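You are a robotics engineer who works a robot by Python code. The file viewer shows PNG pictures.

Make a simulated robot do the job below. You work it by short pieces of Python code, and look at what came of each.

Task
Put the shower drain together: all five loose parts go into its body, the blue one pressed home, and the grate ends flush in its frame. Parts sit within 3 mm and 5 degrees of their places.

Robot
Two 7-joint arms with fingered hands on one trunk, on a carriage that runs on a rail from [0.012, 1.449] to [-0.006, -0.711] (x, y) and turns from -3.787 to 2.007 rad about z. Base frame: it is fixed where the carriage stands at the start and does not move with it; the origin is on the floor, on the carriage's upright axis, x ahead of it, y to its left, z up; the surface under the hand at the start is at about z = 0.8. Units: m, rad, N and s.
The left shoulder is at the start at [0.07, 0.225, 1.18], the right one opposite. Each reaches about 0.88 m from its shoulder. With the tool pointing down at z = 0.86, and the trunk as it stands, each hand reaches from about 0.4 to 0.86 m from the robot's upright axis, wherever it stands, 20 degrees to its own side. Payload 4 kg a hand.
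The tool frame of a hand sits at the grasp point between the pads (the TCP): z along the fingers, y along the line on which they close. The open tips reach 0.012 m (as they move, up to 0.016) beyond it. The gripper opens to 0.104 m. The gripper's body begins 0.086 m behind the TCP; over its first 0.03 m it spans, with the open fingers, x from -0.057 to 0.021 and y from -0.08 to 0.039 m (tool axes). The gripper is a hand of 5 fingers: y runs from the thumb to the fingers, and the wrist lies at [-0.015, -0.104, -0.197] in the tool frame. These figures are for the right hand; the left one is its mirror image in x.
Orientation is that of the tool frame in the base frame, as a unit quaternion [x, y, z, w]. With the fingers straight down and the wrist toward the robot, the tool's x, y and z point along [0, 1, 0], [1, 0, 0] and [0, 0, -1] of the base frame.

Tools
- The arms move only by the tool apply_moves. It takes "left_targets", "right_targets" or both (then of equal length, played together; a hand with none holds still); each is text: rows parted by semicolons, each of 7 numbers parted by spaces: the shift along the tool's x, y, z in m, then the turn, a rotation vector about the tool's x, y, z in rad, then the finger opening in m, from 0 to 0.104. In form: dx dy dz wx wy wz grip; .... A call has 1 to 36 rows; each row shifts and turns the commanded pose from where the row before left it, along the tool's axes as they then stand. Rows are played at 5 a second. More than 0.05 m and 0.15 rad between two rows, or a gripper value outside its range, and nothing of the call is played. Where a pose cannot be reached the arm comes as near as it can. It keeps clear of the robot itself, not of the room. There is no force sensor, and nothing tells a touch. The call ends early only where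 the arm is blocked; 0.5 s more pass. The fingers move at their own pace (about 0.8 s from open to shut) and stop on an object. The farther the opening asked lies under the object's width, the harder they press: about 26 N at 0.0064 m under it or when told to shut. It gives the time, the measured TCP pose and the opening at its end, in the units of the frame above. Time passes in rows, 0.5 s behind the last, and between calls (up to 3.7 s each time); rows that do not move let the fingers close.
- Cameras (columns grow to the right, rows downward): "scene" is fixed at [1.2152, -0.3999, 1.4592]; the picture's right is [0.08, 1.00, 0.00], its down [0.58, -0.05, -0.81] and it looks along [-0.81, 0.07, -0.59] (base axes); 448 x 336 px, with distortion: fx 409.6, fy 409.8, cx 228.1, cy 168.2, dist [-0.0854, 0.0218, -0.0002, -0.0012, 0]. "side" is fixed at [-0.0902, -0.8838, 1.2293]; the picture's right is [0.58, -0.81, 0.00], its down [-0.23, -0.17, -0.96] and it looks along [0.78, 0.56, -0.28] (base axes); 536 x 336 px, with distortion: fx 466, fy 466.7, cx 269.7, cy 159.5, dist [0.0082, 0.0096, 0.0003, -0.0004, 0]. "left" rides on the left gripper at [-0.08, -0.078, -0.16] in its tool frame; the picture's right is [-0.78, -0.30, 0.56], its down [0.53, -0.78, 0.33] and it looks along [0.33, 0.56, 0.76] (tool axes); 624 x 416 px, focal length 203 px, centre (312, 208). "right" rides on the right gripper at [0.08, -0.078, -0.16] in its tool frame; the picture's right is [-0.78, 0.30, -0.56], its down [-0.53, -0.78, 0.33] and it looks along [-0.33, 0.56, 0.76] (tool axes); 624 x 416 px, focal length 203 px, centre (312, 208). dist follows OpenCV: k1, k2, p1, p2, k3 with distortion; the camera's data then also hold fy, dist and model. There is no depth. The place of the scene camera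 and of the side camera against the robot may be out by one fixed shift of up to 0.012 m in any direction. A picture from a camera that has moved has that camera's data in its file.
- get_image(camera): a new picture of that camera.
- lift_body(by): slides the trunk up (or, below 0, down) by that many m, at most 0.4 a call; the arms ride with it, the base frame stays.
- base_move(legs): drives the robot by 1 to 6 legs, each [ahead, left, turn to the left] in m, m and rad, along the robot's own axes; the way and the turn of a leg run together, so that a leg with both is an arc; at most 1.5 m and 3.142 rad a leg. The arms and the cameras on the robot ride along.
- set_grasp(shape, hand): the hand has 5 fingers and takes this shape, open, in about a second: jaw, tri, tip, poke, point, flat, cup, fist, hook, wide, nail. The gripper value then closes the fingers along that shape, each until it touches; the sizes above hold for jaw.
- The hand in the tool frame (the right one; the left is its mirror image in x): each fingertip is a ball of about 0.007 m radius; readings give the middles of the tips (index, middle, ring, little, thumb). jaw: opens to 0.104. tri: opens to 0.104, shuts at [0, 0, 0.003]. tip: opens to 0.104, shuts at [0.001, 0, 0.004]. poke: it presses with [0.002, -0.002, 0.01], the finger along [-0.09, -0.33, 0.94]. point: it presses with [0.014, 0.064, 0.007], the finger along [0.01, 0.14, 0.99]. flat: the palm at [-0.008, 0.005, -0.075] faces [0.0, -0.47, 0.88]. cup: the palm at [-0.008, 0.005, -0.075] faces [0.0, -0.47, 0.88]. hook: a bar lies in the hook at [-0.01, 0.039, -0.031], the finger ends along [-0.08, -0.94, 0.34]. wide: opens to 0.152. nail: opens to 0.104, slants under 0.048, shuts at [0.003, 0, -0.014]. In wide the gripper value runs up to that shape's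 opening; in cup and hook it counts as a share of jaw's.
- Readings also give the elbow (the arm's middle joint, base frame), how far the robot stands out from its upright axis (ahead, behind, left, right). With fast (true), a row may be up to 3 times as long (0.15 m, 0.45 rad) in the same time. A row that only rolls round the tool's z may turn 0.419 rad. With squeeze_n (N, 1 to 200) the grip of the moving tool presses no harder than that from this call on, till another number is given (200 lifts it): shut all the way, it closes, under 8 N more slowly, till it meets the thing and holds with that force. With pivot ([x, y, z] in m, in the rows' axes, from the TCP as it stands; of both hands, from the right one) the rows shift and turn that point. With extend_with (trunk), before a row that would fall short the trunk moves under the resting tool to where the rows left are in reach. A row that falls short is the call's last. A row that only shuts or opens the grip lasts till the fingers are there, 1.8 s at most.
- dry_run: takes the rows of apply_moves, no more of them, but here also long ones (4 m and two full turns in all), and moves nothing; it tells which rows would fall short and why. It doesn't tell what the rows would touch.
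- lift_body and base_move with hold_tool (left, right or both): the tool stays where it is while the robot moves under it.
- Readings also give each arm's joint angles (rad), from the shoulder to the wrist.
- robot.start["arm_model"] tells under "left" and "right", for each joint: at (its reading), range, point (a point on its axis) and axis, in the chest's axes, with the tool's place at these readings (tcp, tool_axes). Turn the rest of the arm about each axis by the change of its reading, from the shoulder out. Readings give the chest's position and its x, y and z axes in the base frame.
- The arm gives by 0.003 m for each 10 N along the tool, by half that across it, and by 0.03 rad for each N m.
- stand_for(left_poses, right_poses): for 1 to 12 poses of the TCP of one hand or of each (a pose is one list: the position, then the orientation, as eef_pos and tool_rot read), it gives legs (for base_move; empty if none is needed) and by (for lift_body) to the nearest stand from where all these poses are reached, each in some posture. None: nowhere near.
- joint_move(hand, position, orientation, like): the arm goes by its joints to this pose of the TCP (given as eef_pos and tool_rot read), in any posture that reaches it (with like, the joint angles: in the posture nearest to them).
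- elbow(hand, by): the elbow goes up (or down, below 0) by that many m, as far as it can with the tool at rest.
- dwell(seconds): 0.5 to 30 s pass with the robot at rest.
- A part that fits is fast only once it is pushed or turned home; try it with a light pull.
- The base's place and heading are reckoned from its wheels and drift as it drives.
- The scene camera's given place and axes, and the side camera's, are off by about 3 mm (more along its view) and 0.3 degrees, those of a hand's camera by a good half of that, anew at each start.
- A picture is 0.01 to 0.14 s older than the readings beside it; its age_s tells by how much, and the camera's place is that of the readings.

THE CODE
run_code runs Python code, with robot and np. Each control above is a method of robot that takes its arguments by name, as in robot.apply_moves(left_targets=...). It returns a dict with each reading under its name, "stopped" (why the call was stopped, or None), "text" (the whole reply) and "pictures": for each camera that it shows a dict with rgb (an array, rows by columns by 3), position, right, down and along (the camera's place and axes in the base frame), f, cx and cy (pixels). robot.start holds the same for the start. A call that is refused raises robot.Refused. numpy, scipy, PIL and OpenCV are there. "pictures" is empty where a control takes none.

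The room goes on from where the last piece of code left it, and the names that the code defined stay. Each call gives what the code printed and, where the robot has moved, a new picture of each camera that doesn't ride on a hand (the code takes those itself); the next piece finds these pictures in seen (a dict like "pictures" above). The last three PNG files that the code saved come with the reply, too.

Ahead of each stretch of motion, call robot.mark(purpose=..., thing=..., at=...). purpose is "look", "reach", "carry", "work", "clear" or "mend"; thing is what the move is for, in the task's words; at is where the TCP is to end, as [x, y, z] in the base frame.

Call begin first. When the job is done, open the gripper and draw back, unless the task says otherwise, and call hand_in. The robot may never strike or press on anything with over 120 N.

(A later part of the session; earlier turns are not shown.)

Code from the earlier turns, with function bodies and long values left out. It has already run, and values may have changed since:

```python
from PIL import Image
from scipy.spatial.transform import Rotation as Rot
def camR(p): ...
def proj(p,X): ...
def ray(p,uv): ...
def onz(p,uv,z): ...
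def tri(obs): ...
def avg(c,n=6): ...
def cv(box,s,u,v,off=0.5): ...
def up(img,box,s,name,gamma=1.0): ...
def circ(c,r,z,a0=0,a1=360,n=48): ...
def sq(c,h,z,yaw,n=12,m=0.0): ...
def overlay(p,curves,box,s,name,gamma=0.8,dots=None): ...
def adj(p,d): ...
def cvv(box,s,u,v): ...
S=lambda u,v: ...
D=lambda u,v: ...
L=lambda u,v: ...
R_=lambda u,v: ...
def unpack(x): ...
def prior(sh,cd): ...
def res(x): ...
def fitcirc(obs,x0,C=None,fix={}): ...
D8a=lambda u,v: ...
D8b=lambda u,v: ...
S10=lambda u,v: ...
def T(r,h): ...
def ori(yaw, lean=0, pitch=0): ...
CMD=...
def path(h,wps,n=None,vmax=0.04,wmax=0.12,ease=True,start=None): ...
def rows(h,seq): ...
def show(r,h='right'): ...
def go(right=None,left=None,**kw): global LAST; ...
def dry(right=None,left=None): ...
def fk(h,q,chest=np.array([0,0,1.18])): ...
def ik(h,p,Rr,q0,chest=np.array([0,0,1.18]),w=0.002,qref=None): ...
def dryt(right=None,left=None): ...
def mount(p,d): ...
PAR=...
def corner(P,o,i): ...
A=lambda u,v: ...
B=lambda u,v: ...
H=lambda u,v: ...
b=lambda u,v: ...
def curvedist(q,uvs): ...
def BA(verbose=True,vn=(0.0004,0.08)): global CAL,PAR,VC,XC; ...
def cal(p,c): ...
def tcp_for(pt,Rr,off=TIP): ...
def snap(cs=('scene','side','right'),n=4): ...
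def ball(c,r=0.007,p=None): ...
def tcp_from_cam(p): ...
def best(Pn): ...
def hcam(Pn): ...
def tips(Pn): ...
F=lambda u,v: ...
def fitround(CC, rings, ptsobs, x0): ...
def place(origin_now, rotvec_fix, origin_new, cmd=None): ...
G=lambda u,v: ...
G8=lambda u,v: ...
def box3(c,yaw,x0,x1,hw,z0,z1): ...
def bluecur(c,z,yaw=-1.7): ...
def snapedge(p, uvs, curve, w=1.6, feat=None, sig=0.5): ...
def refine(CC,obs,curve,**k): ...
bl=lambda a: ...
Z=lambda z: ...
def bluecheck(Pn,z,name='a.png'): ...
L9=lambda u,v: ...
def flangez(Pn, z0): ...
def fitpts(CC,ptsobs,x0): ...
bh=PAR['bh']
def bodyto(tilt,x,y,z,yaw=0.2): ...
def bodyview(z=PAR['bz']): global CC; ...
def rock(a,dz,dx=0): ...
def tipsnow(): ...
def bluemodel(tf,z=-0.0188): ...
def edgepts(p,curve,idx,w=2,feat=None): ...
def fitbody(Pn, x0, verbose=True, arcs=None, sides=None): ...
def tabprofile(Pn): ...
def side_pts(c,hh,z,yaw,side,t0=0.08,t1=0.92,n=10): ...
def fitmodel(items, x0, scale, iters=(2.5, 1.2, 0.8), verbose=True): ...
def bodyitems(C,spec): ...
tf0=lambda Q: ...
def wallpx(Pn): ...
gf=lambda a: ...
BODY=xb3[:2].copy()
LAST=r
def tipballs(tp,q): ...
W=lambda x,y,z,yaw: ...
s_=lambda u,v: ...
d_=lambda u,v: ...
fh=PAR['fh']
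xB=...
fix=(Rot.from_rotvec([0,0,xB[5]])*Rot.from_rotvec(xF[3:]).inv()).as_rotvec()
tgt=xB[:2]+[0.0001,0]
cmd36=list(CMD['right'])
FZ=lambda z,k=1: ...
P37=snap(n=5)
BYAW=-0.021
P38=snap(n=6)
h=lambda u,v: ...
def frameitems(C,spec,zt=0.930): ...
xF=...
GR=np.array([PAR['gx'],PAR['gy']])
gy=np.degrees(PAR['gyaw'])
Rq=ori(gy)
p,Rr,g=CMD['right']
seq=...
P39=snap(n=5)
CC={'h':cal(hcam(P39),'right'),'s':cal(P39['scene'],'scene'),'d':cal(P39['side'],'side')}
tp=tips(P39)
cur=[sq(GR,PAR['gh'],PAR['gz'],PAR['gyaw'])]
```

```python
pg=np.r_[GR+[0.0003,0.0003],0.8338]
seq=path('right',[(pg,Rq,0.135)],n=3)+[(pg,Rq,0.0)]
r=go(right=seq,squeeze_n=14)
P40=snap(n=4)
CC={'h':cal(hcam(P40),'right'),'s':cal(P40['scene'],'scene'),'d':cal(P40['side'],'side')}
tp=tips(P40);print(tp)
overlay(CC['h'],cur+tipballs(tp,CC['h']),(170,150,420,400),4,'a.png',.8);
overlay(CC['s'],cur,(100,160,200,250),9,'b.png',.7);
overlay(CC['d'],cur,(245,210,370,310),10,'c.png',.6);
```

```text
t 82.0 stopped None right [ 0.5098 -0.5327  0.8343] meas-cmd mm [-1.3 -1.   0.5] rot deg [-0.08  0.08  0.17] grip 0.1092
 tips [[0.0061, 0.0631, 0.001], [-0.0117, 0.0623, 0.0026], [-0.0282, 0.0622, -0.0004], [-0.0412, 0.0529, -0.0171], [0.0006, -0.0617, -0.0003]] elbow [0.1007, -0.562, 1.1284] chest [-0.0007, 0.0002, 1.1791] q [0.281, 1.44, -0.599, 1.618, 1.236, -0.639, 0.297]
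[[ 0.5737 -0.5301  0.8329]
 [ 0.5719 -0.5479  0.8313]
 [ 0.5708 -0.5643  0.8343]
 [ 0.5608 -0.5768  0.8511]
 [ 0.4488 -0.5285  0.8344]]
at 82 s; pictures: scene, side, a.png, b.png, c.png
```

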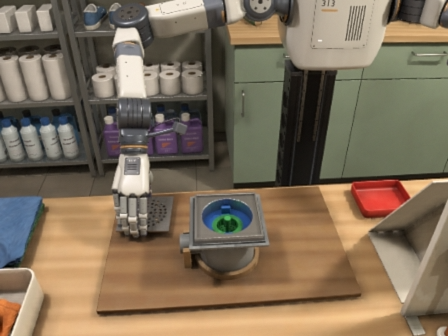

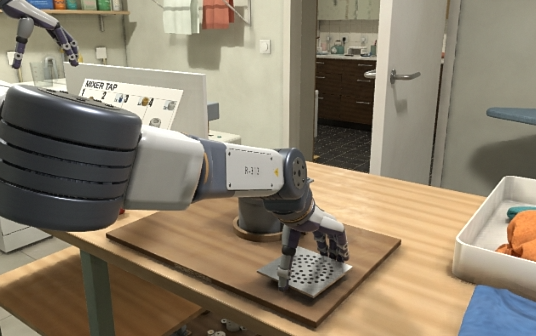

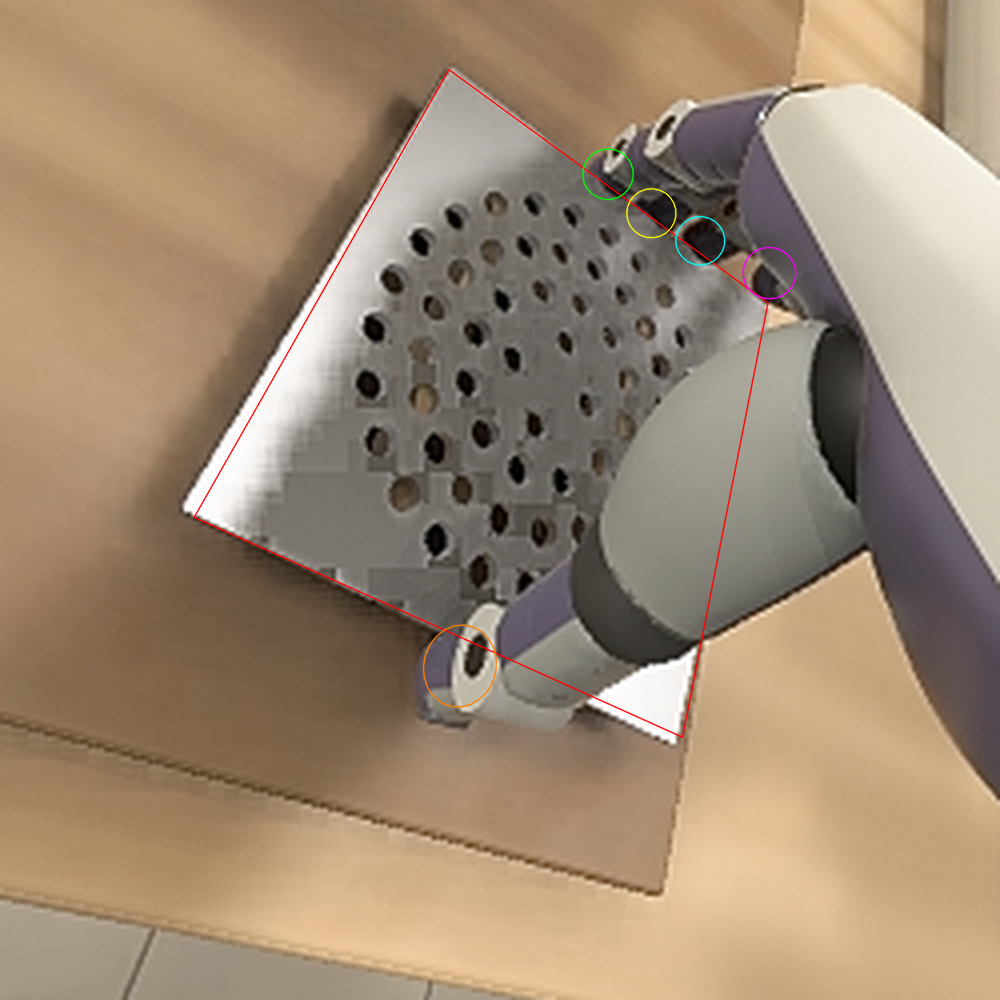

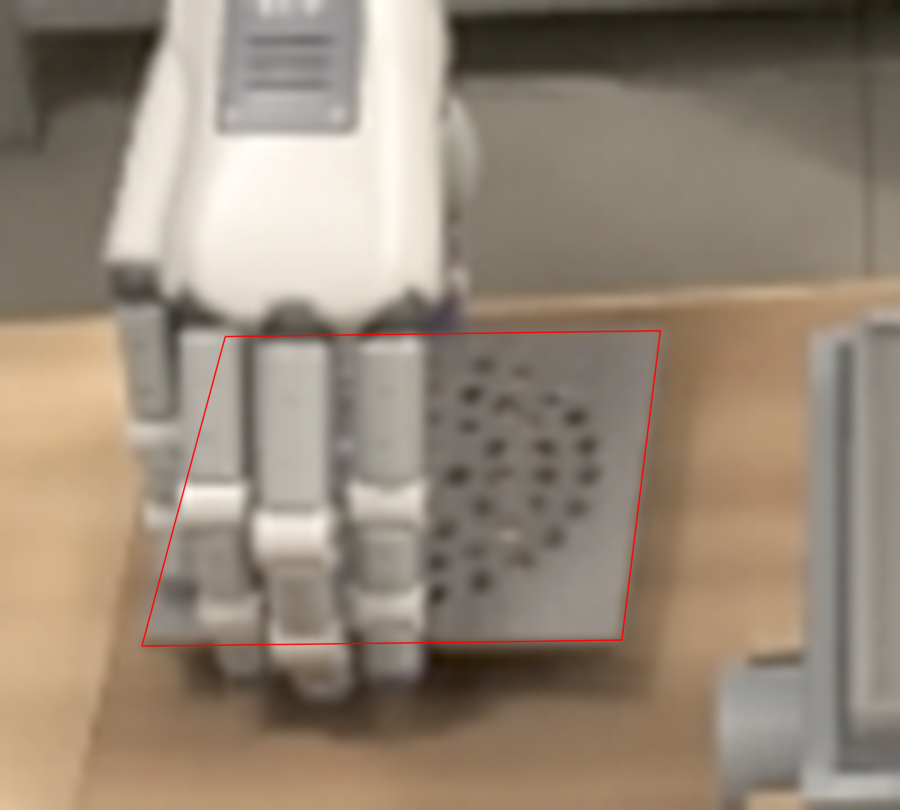

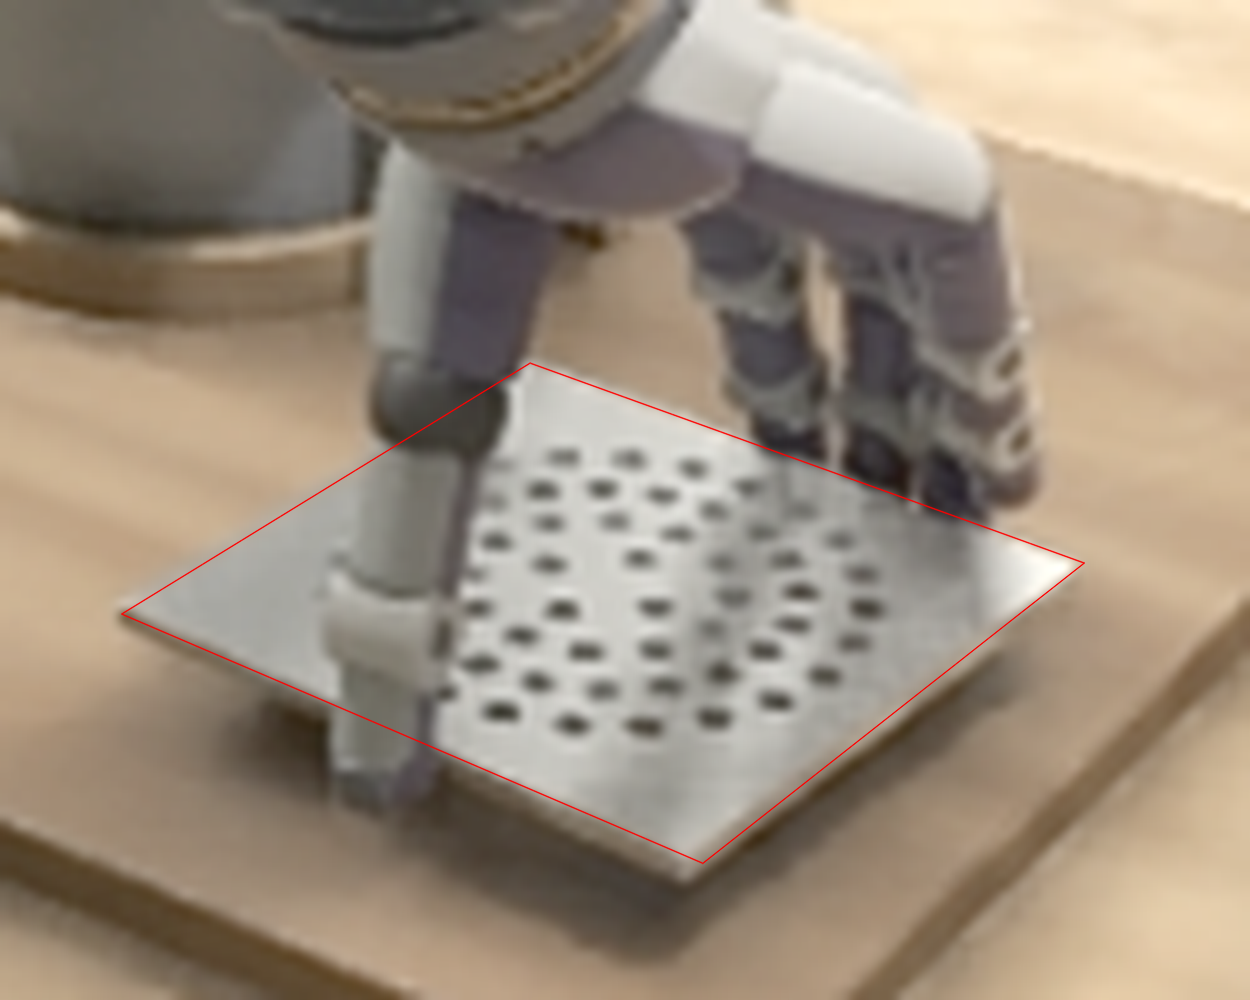

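```python
robot.mark(purpose='carry',thing='grate',at=[BODY[0],BODY[1],0.938])
p1=pg+[0,0,0.022]
r=go(right=path('right',[(p1,Rq,0)],n=4))
P41=snap(n=4)
CC={'h':cal(hcam(P41),'right'),'s':cal(P41['scene'],'scene'),'d':cal(P41['side'],'side')}
cur=[sq(GR,PAR['gh'],PAR['gz']+.022,PAR['gyaw'])]
overlay(CC['h'],cur,(170,150,420,400),4,'a.png',.8);
overlay(CC['s'],cur,(100,160,200,250),9,'b.png',.7);
overlay(CC['d'],cur,(245,210,370,310),10,'c.png',.6);
```

```text
t 83.3 stopped None right [ 0.5119 -0.5309  0.8553] meas-cmd mm [ 0.8  0.8 -0.5] rot deg [-0.25 -0.07  0.17] grip 0.1094
 tips [[0.0062, 0.0621, 0.001], [-0.0108, 0.0617, 0.0037], [-0.0268, 0.0611, -0.001], [-0.0412, 0.0529, -0.0171], [-0.0006, -0.0633, 0.0003]] elbow [0.0976, -0.5604, 1.1397] chest [-0.0, -0.0001, 1.1801] q [0.298, 1.47, -0.581, 1.648, 1.255, -0.67, 0.307]
at 83 s; pictures: scene, side, a.png, b.png, c.png
```

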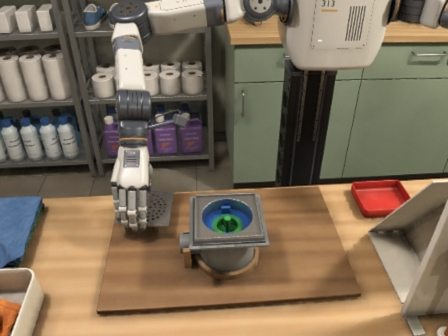

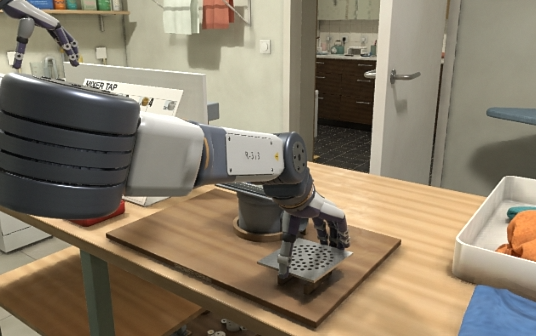

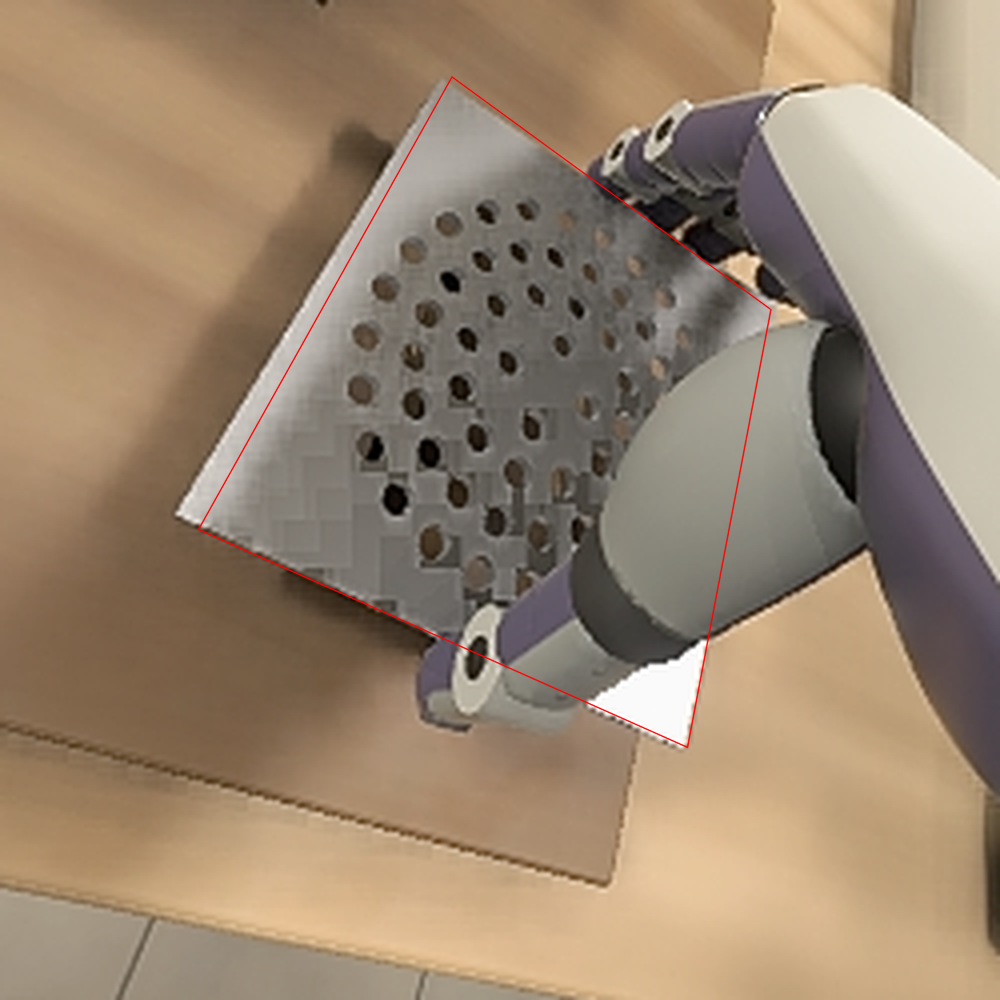

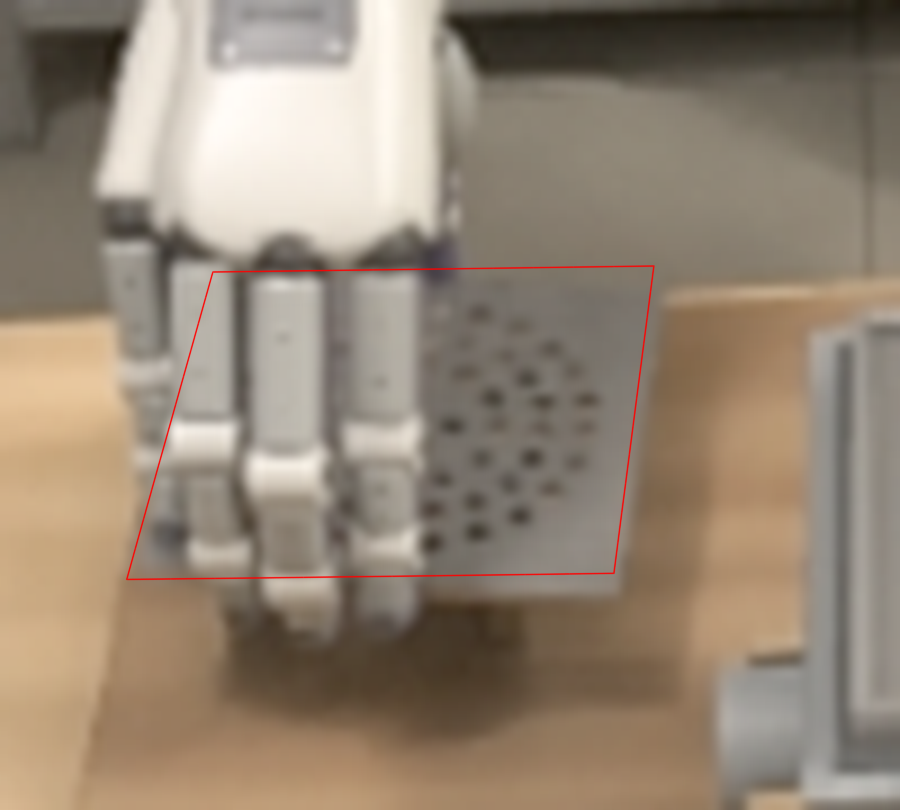

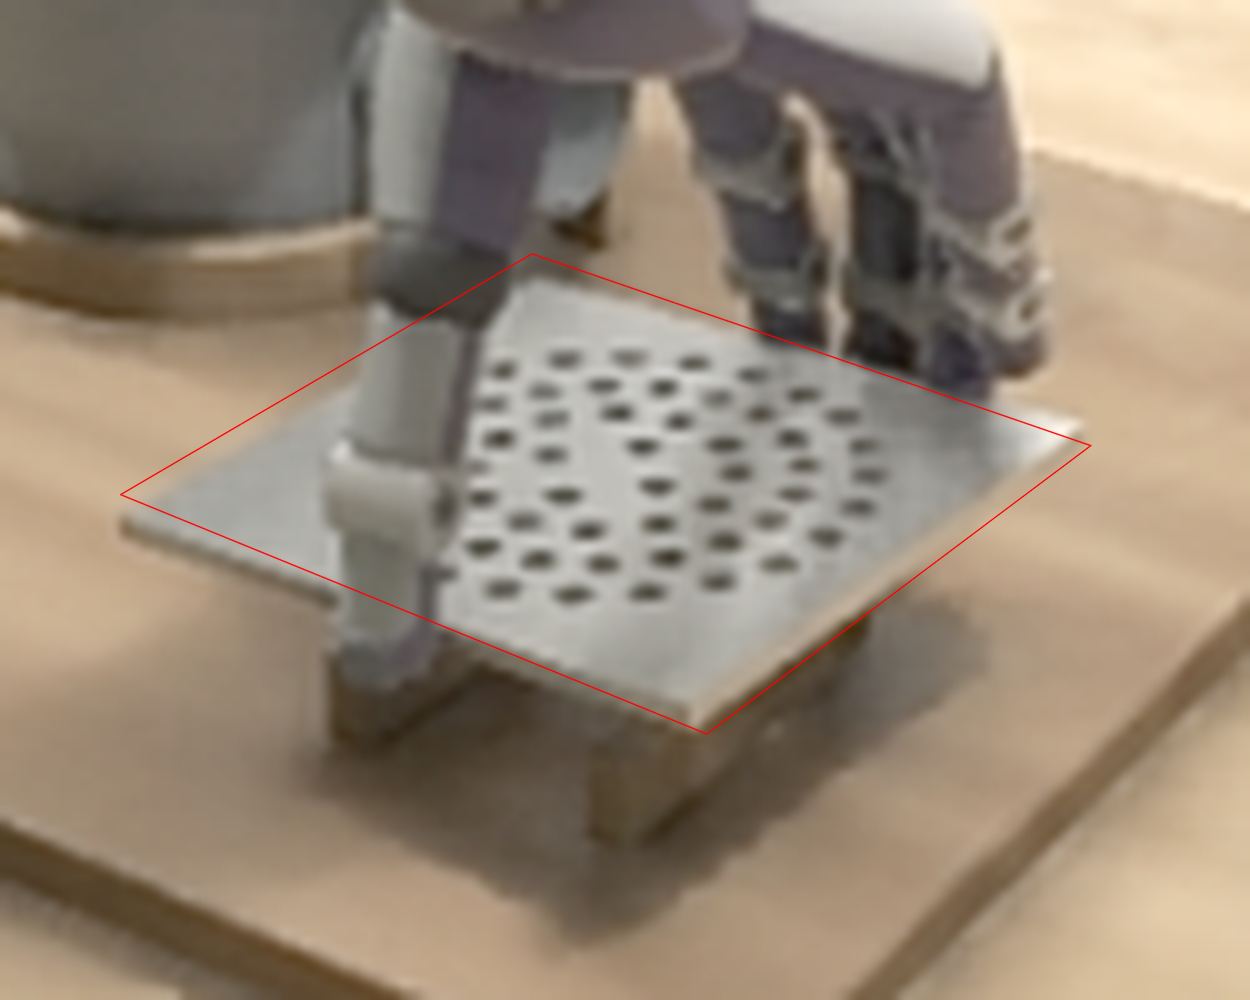

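```python
h=lambda u,v:('h',cvv((170,150),4,u,v));s_=lambda u,v:('s',cvv((100,160),9,u,v));d_=lambda u,v:('d',cvv((245,210),10,u,v))
gh=PAR['gh']
xG,tfG=fitpts(CC,[((gh,gh,0),[h(443,78),s_(622,595),d_(530,277)]),((-gh,gh,0),[h(175,515),d_(120,520)]),((-gh,-gh,0),[h(687,749),d_(688,706)]),((gh,-gh,0),[h(772,310),d_(1086,424)])],np.r_[GR,.856,0,0,0])
tp=tips(P41);print('tips in plate',Rot.from_rotvec(xG[3:]).inv().apply(tp-xG[:3]))
P42=snap(n=4)
d=np.abs(P42['right']['rgb'].astype(int)-P41['right']['rgb'].astype(int)).sum(2)
ims=[np.array(up(Pn['right']['rgb'],(205,160,380,345),4,'a.png',.8)) for Pn in (P41,P42)]
Image.fromarray(np.hstack(ims)).save('a.png');print(d[160:345,205:380].mean(),np.percentile(d[160:345,205:380],99.5))
```

```text
origin [ 0.5113 -0.5296  0.8557] rot deg [-4.474   0.1674 -4.5634] rms 0.54
tips in plate [[ 0.0627  0.0061 -0.0005]
 [ 0.0627 -0.0106 -0.0045]
 [ 0.0624 -0.0269 -0.001 ]
 [ 0.0546 -0.0427  0.014 ]
 [-0.0625 -0.0035 -0.0007]]
8.202254826254826 16.0
at 83 s; pictures: a.png
```

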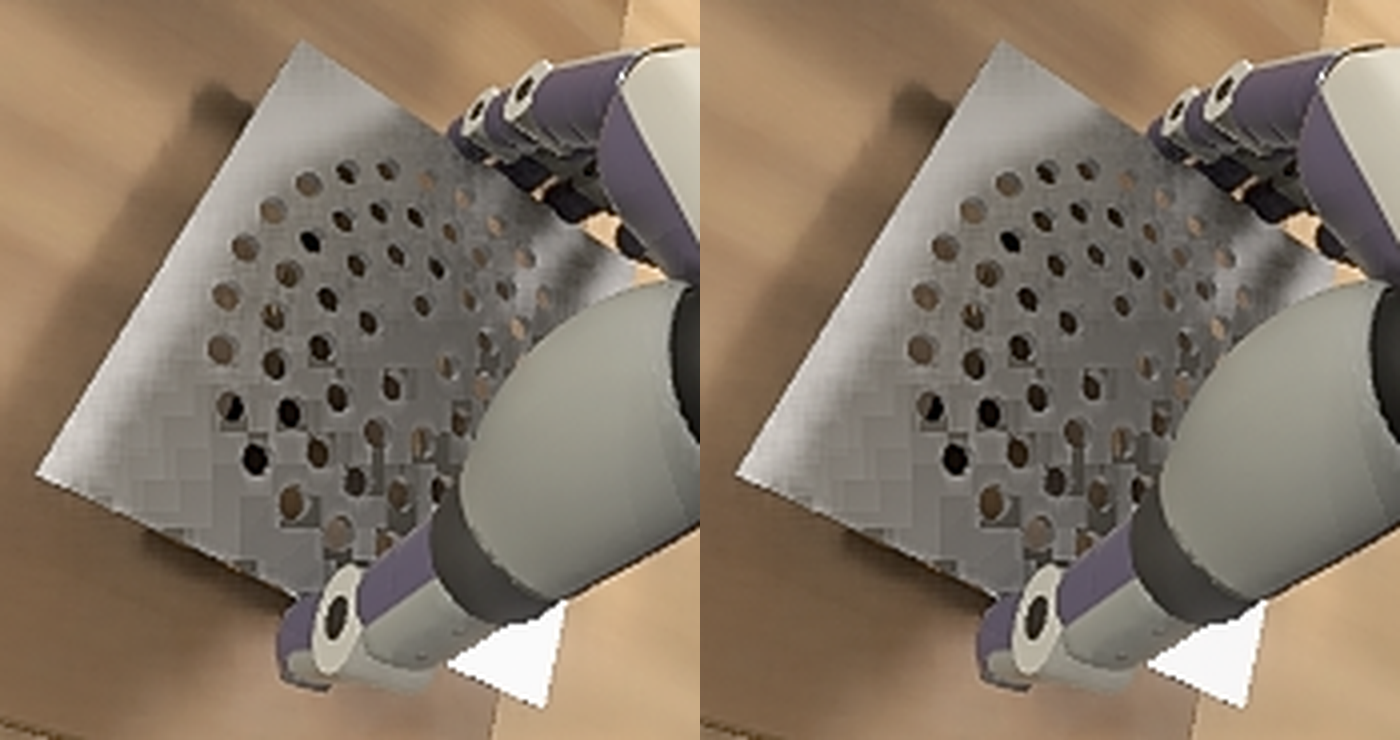

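```python
FC=np.array([0.6331,-0.3569]);FYAW2=np.radians(-1.2)
cmd41=list(CMD['right']);RG0=Rot.from_rotvec(xG[3:]);oG0=xG[:3].copy()
def gpose(o,yaw,roll,ref=None):
    RGr,oGr,cm=ref or (RG0,oG0,cmd41)
    Rt=Rot.from_euler('z',yaw,degrees=True)*Rot.from_euler('x',roll,degrees=True)
    return (*place(oGr,(Rt*RGr.inv()).as_rotvec(),o,cm),0)
seq=path('right',[gpose([0.512,-0.53,0.90],-4.5,-4.5),gpose([0.525,-0.515,0.95],-4,-5),gpose([0.575,-0.44,0.972],-2.8,-7),gpose(np.r_[FC+[-0.006,-0.006],0.968],-1.3,-9.5),gpose(np.r_[FC+[0,0.001],0.948],-1.2,-10)],vmax=0.024)
print(len(seq),dryt(right=seq)['text'][:100])
r=go(right=seq)
P43=snap(n=6)
CC={'h':cal(hcam(P43),'right'),'s':cal(P43['scene'],'scene'),'d':cal(P43['side'],'side')}
up(CC['h']['rgb'],(170,140,420,390),5,'a.png',.8);
up(CC['s']['rgb'],(175,160,285,260),11,'b.png',.8);
up(CC['d']['rgb'],(205,135,325,210),11,'c.png',.8);
```

```text
16 every row is in reach
right fingertips at the last pose, as now bent (base frame): [[0.695, -0.352, 
t 87.0 stopped None right [ 0.6338 -0.3584  0.9462] meas-cmd mm [ 0.7 -0.5 -2.1] rot deg [-0.07  0.12 -0.04] grip 0.0647
 tips [[0.0061, 0.0399, 0.0039], [-0.0105, 0.0388, 0.0033], [-0.0262, 0.0465, 0.0], [-0.0434, 0.0376, -0.0123], [-0.0001, -0.0396, 0.0033]] elbow [0.2522, -0.4836, 1.0501] chest [0.0007, -0.0007, 1.1795] q [0.876, 0.89, -0.668, 1.646, 0.791, -1.365, 0.438]
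at 89 s; pictures: scene, side, a.png, b.png, c.png
```

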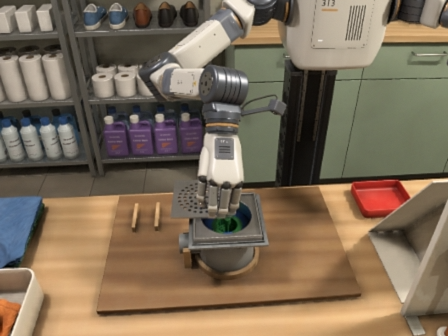

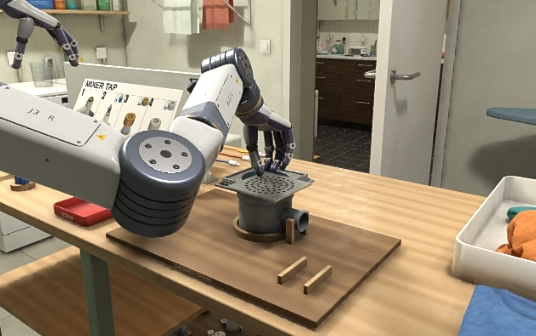

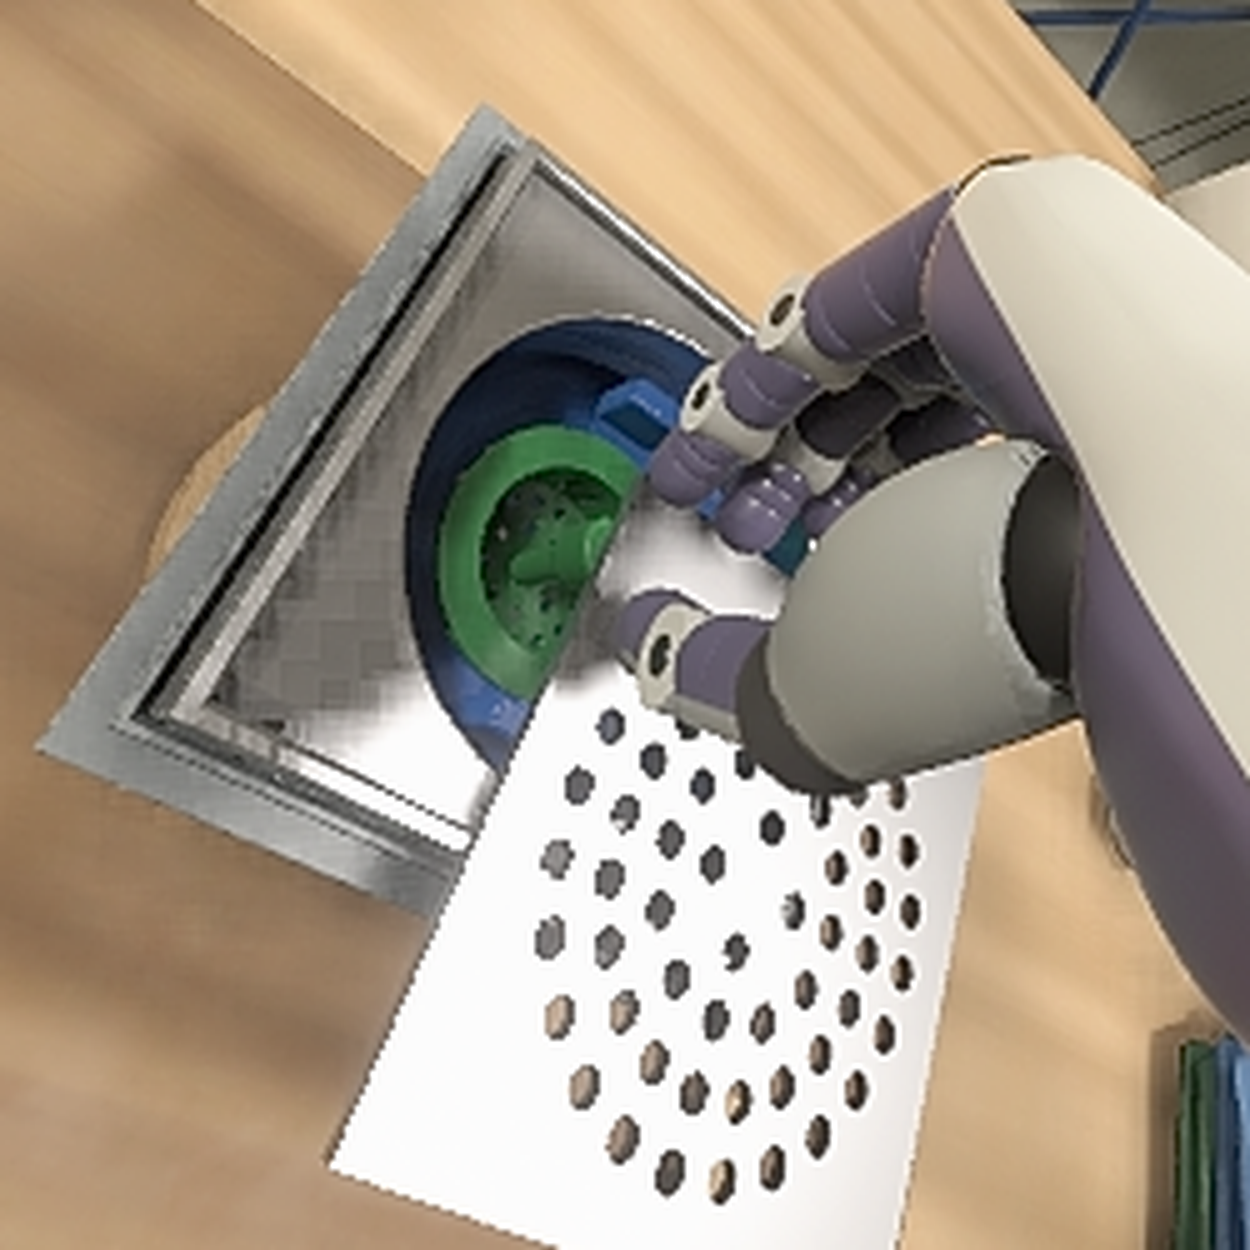

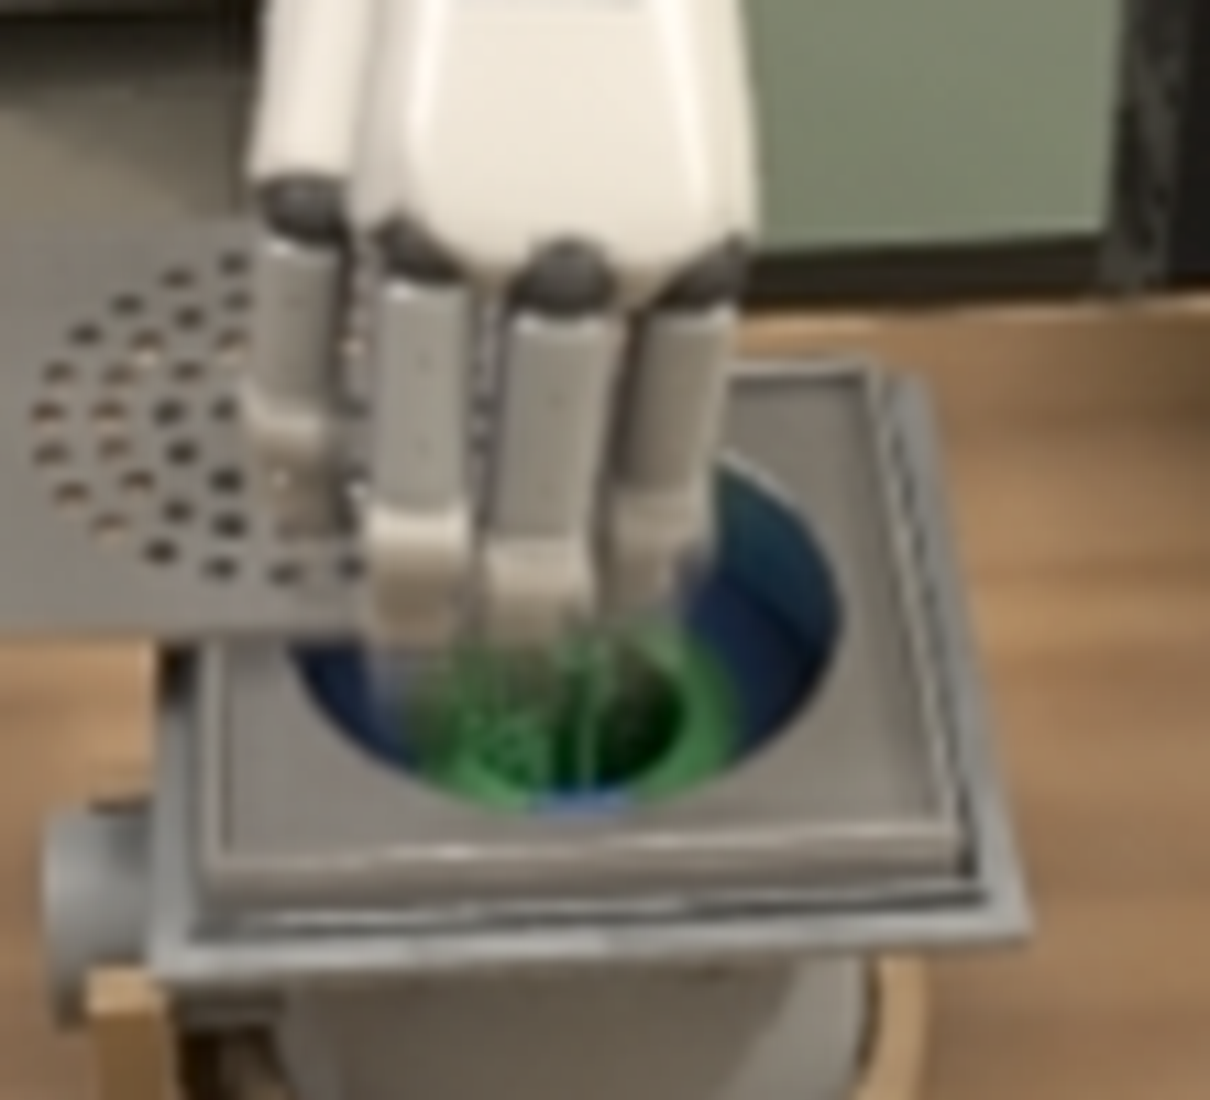

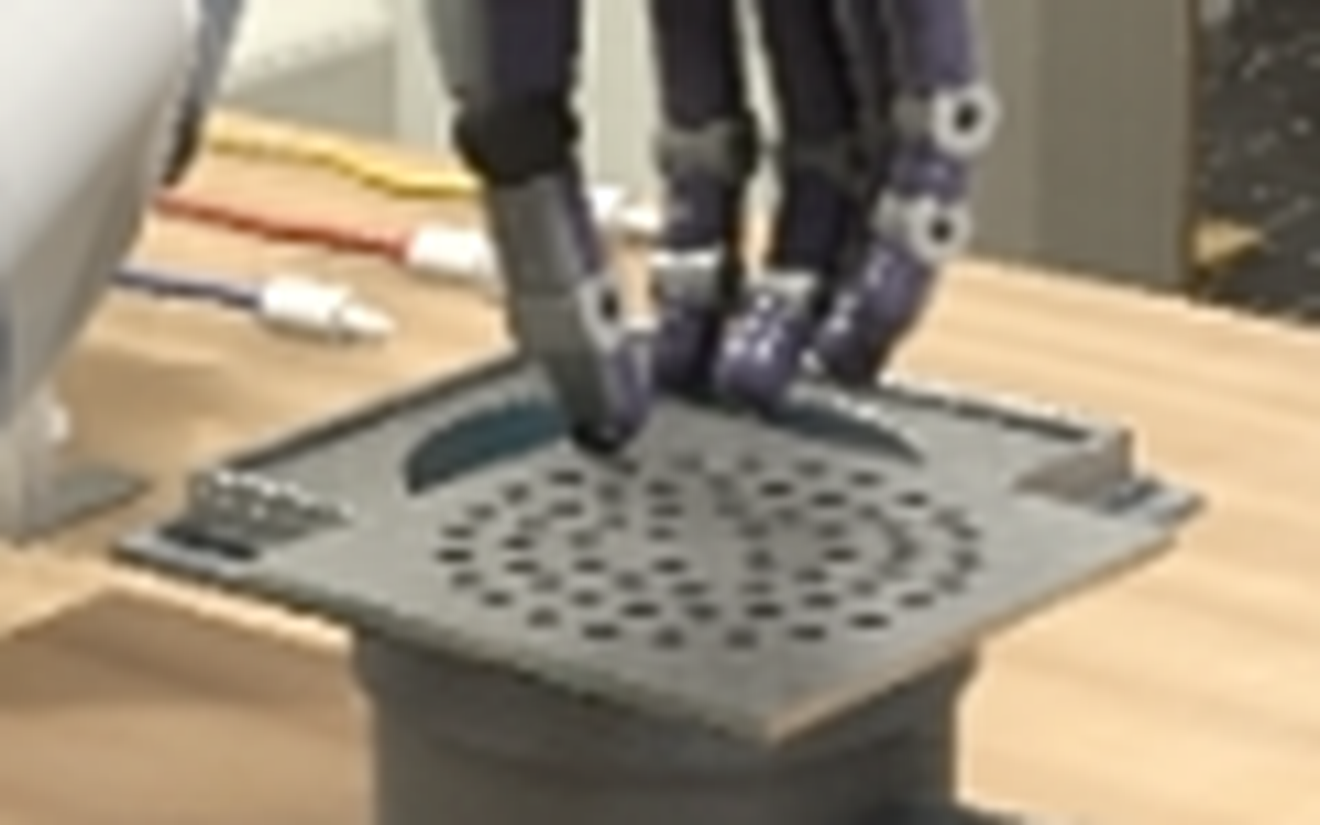

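```python
P44=snap(n=6)
CC={'h':cal(hcam(P44),'right'),'s':cal(P44['scene'],'scene'),'d':cal(P44['side'],'side')}
up(CC['h']['rgb'],(170,150,420,416),5,'a.png',.8);
up(CC['s']['rgb'],(160,165,285,260),11,'b.png',1.0);
up(CC['d']['rgb'],(205,145,325,215),11,'c.png',.8);
print(tipsnow())
```

```text
[[ 0.644 -0.352  0.943]
 [ 0.642 -0.369  0.945]
 [ 0.651 -0.385  0.95 ]
 [ 0.64  -0.399  0.964]
 [ 0.616 -0.358  0.945]]
at 89 s; pictures: scene, side, a.png, b.png, c.png
```

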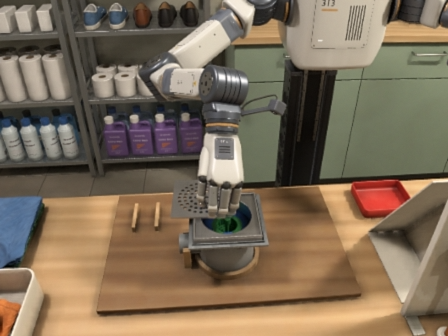

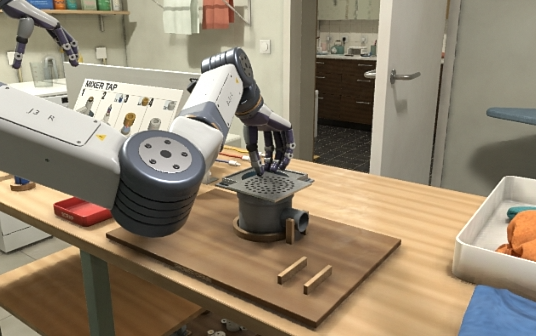

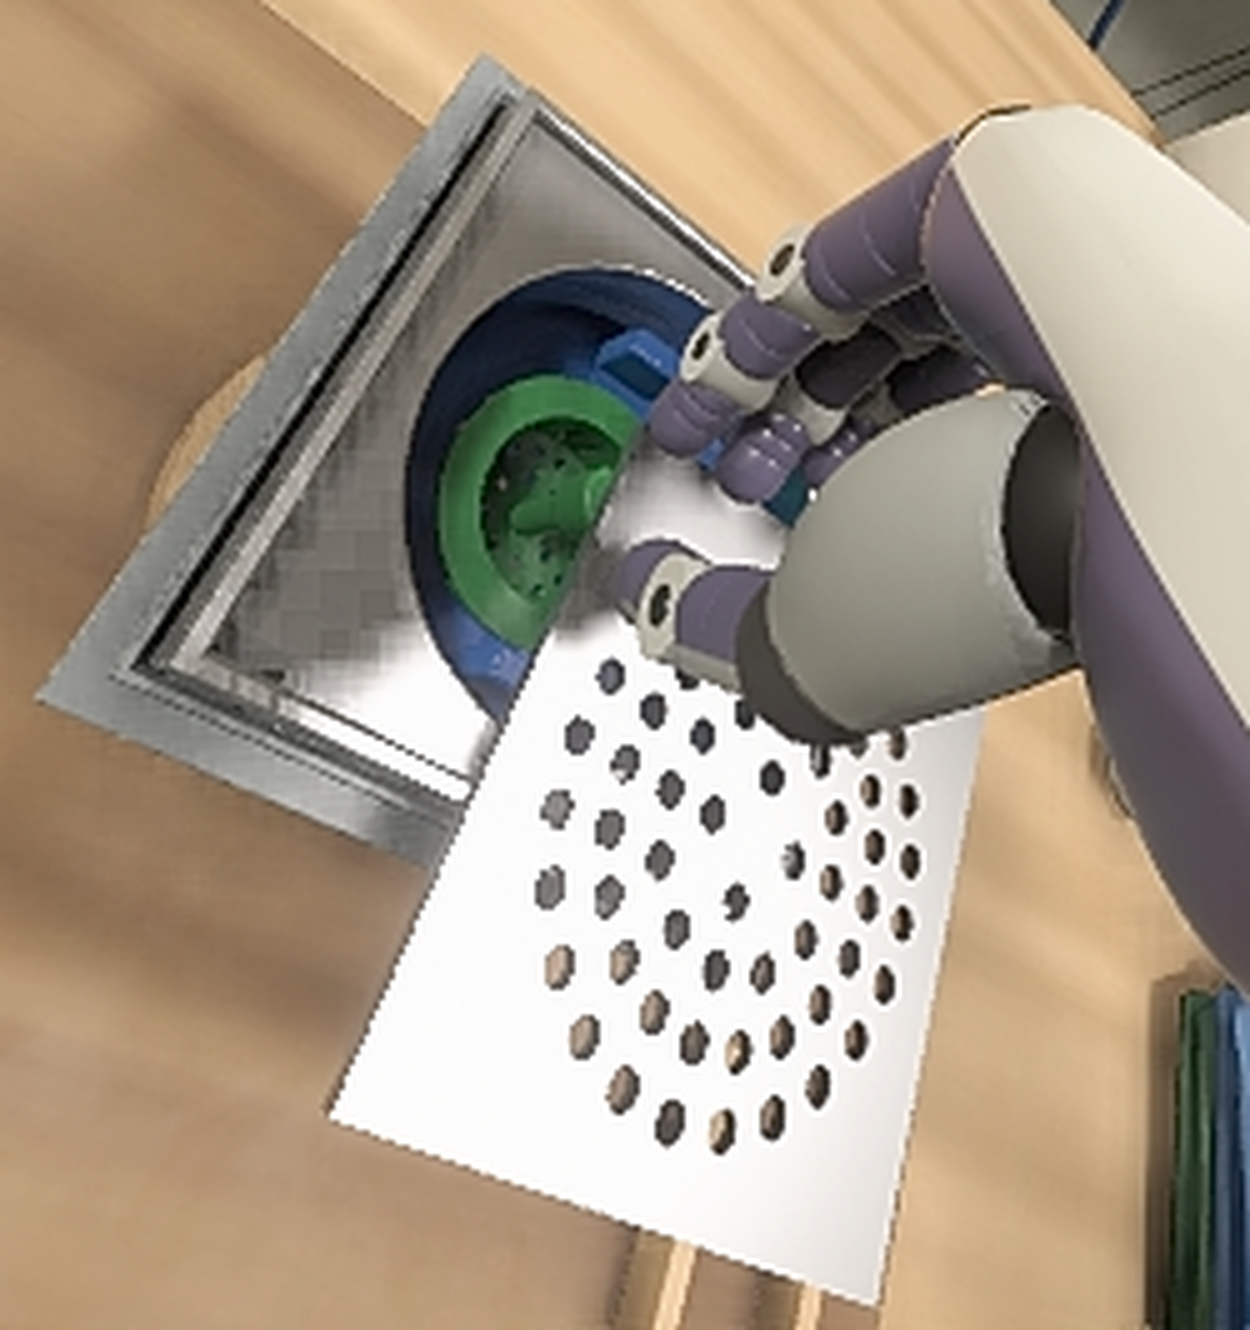

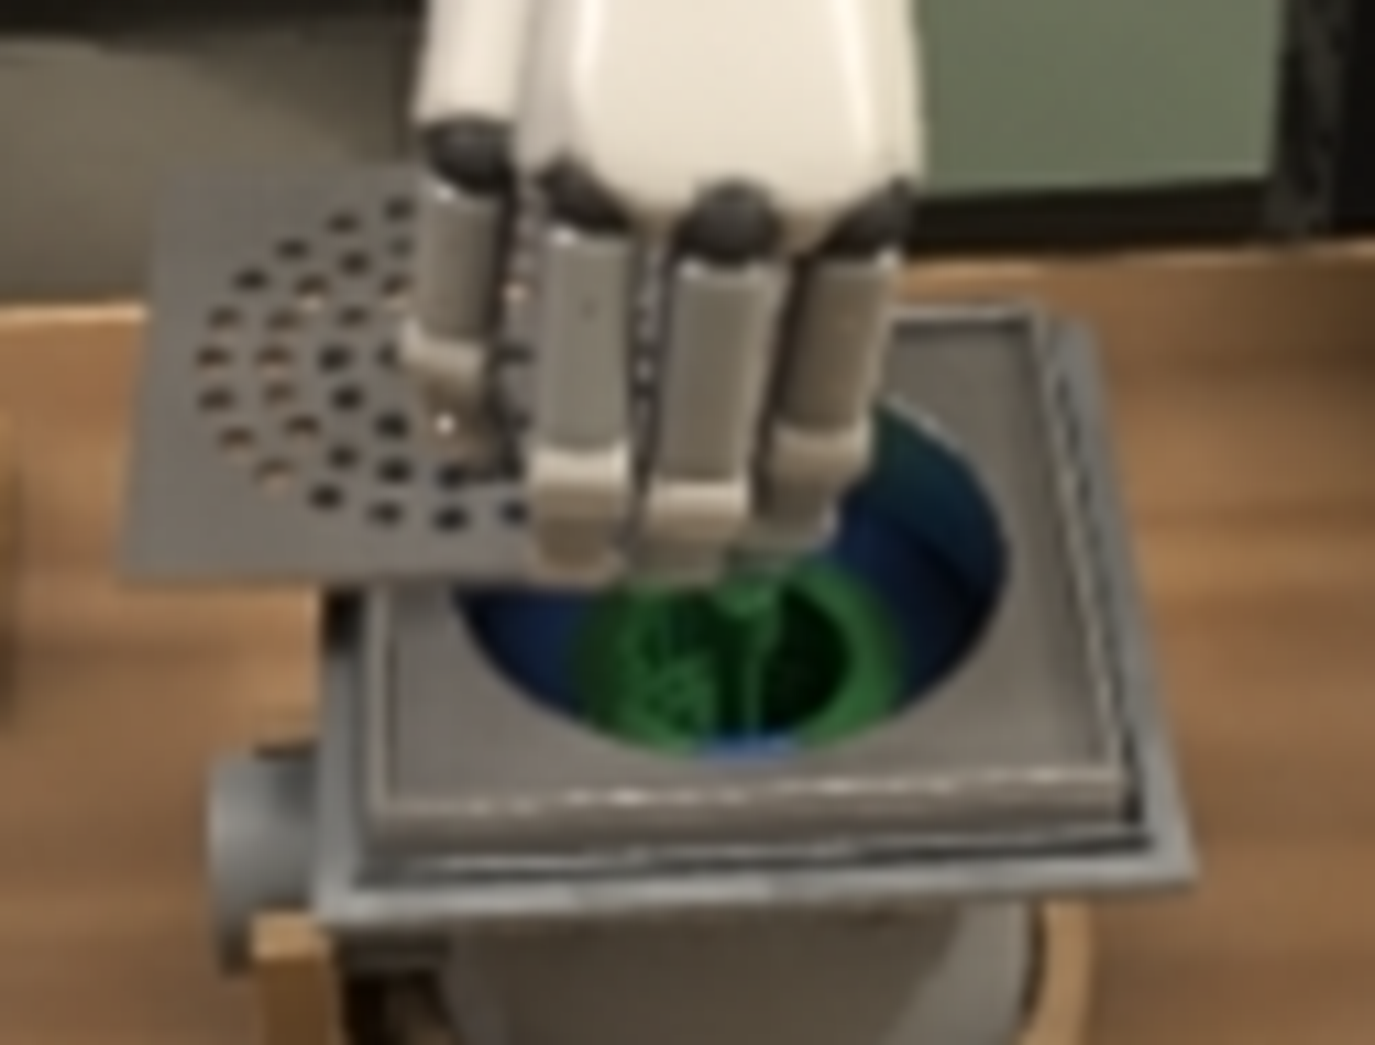

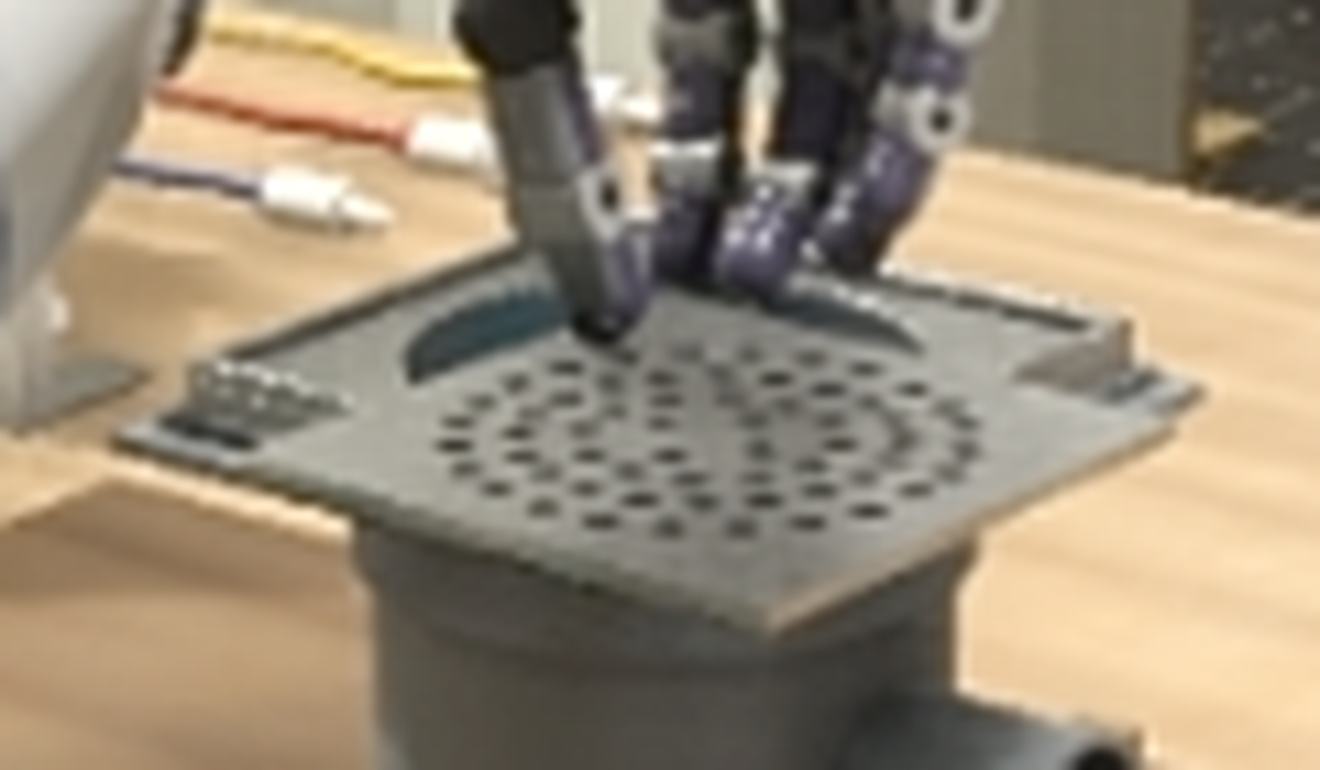

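```python
import inspect
P45=snap(n=8)
CC={'h':cal(hcam(P45),'right'),'s':cal(P45['scene'],'scene'),'d':cal(P45['side'],'side')}
up(P45['scene']['rgb'],(150,150,290,270),9,'a.png',0.8)
up(P45['side']['rgb'],(195,130,335,230),9,'b.png',0.8)
up(P45['right']['rgb'],(150,130,450,416),4,'c.png',0.8)
print(CMD['right'][0],CMD['right'][1].as_matrix(),CMD['right'][2])
print(LAST['text'])
```

```text
[ 0.6331 -0.3579  0.9483] [[ 0.0008  1.     -0.0022]
 [ 0.9954 -0.001  -0.0962]
 [-0.0962 -0.0021 -0.9954]] 0.0
time_s: 87.0
left_eef_pos: [0.4798, 0.1307, 1.1392]
left_tool_rot: [0.818, 0.576, 0.002, 0.002]
left_gripper_width: 0.1037
left_shape: jaw
left_fingertips: [[-0.0064, 0.0582, 0.0037], [0.0112, 0.0583, 0.0035], [0.0277, 0.06, 0.0002], [0.0432, 0.0572, -0.0199], [0.0002, -0.0589, 0.002]]
left_joint angles: [1.484, 0.761, -0.916, 2.133, 1.285, -1.73, 0.883]
left_elbow: [0.3262, 0.448, 1.1699]
right_eef_pos: [0.6338, -0.3584, 0.9462]
right_tool_rot: [0.707, 0.706, -0.036, 0.033]
right_gripper_width: 0.0647
right_shape: wide
right_fingertips: [[0.0061, 0.0399, 0.0039], [-0.0105, 0.0388, 0.0033], [-0.0262, 0.0465, 0.0], [-0.0434, 0.0376, -0.0123], [-0.0001, -0.0396, 0.0033]]
right_joint angles: [0.876, 0.89, -0.668, 1.646, 0.791, -1.365, 0.438]
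right_elbow: [0.2522, -0.4836, 1.0501]
right joints allow a turn about the tool's z of: [1.222, -2.094]
trunk travel left (down, up): [-0.675, 0.265]
robot x, y, heading: [-0.0036, 0.0036, -0.003]
stands out: [0.703, 0.228, 1.67, 0.932]
chest position: [0.0007, -0.0007, 1.1795]
chest axes: [[1.0, 0.0, -0.0002], [0.0, 1.0, 0.0], [0.0002, 0.0, 1.0]]
at 89 s; pictures: a.png, b.png, c.png
```

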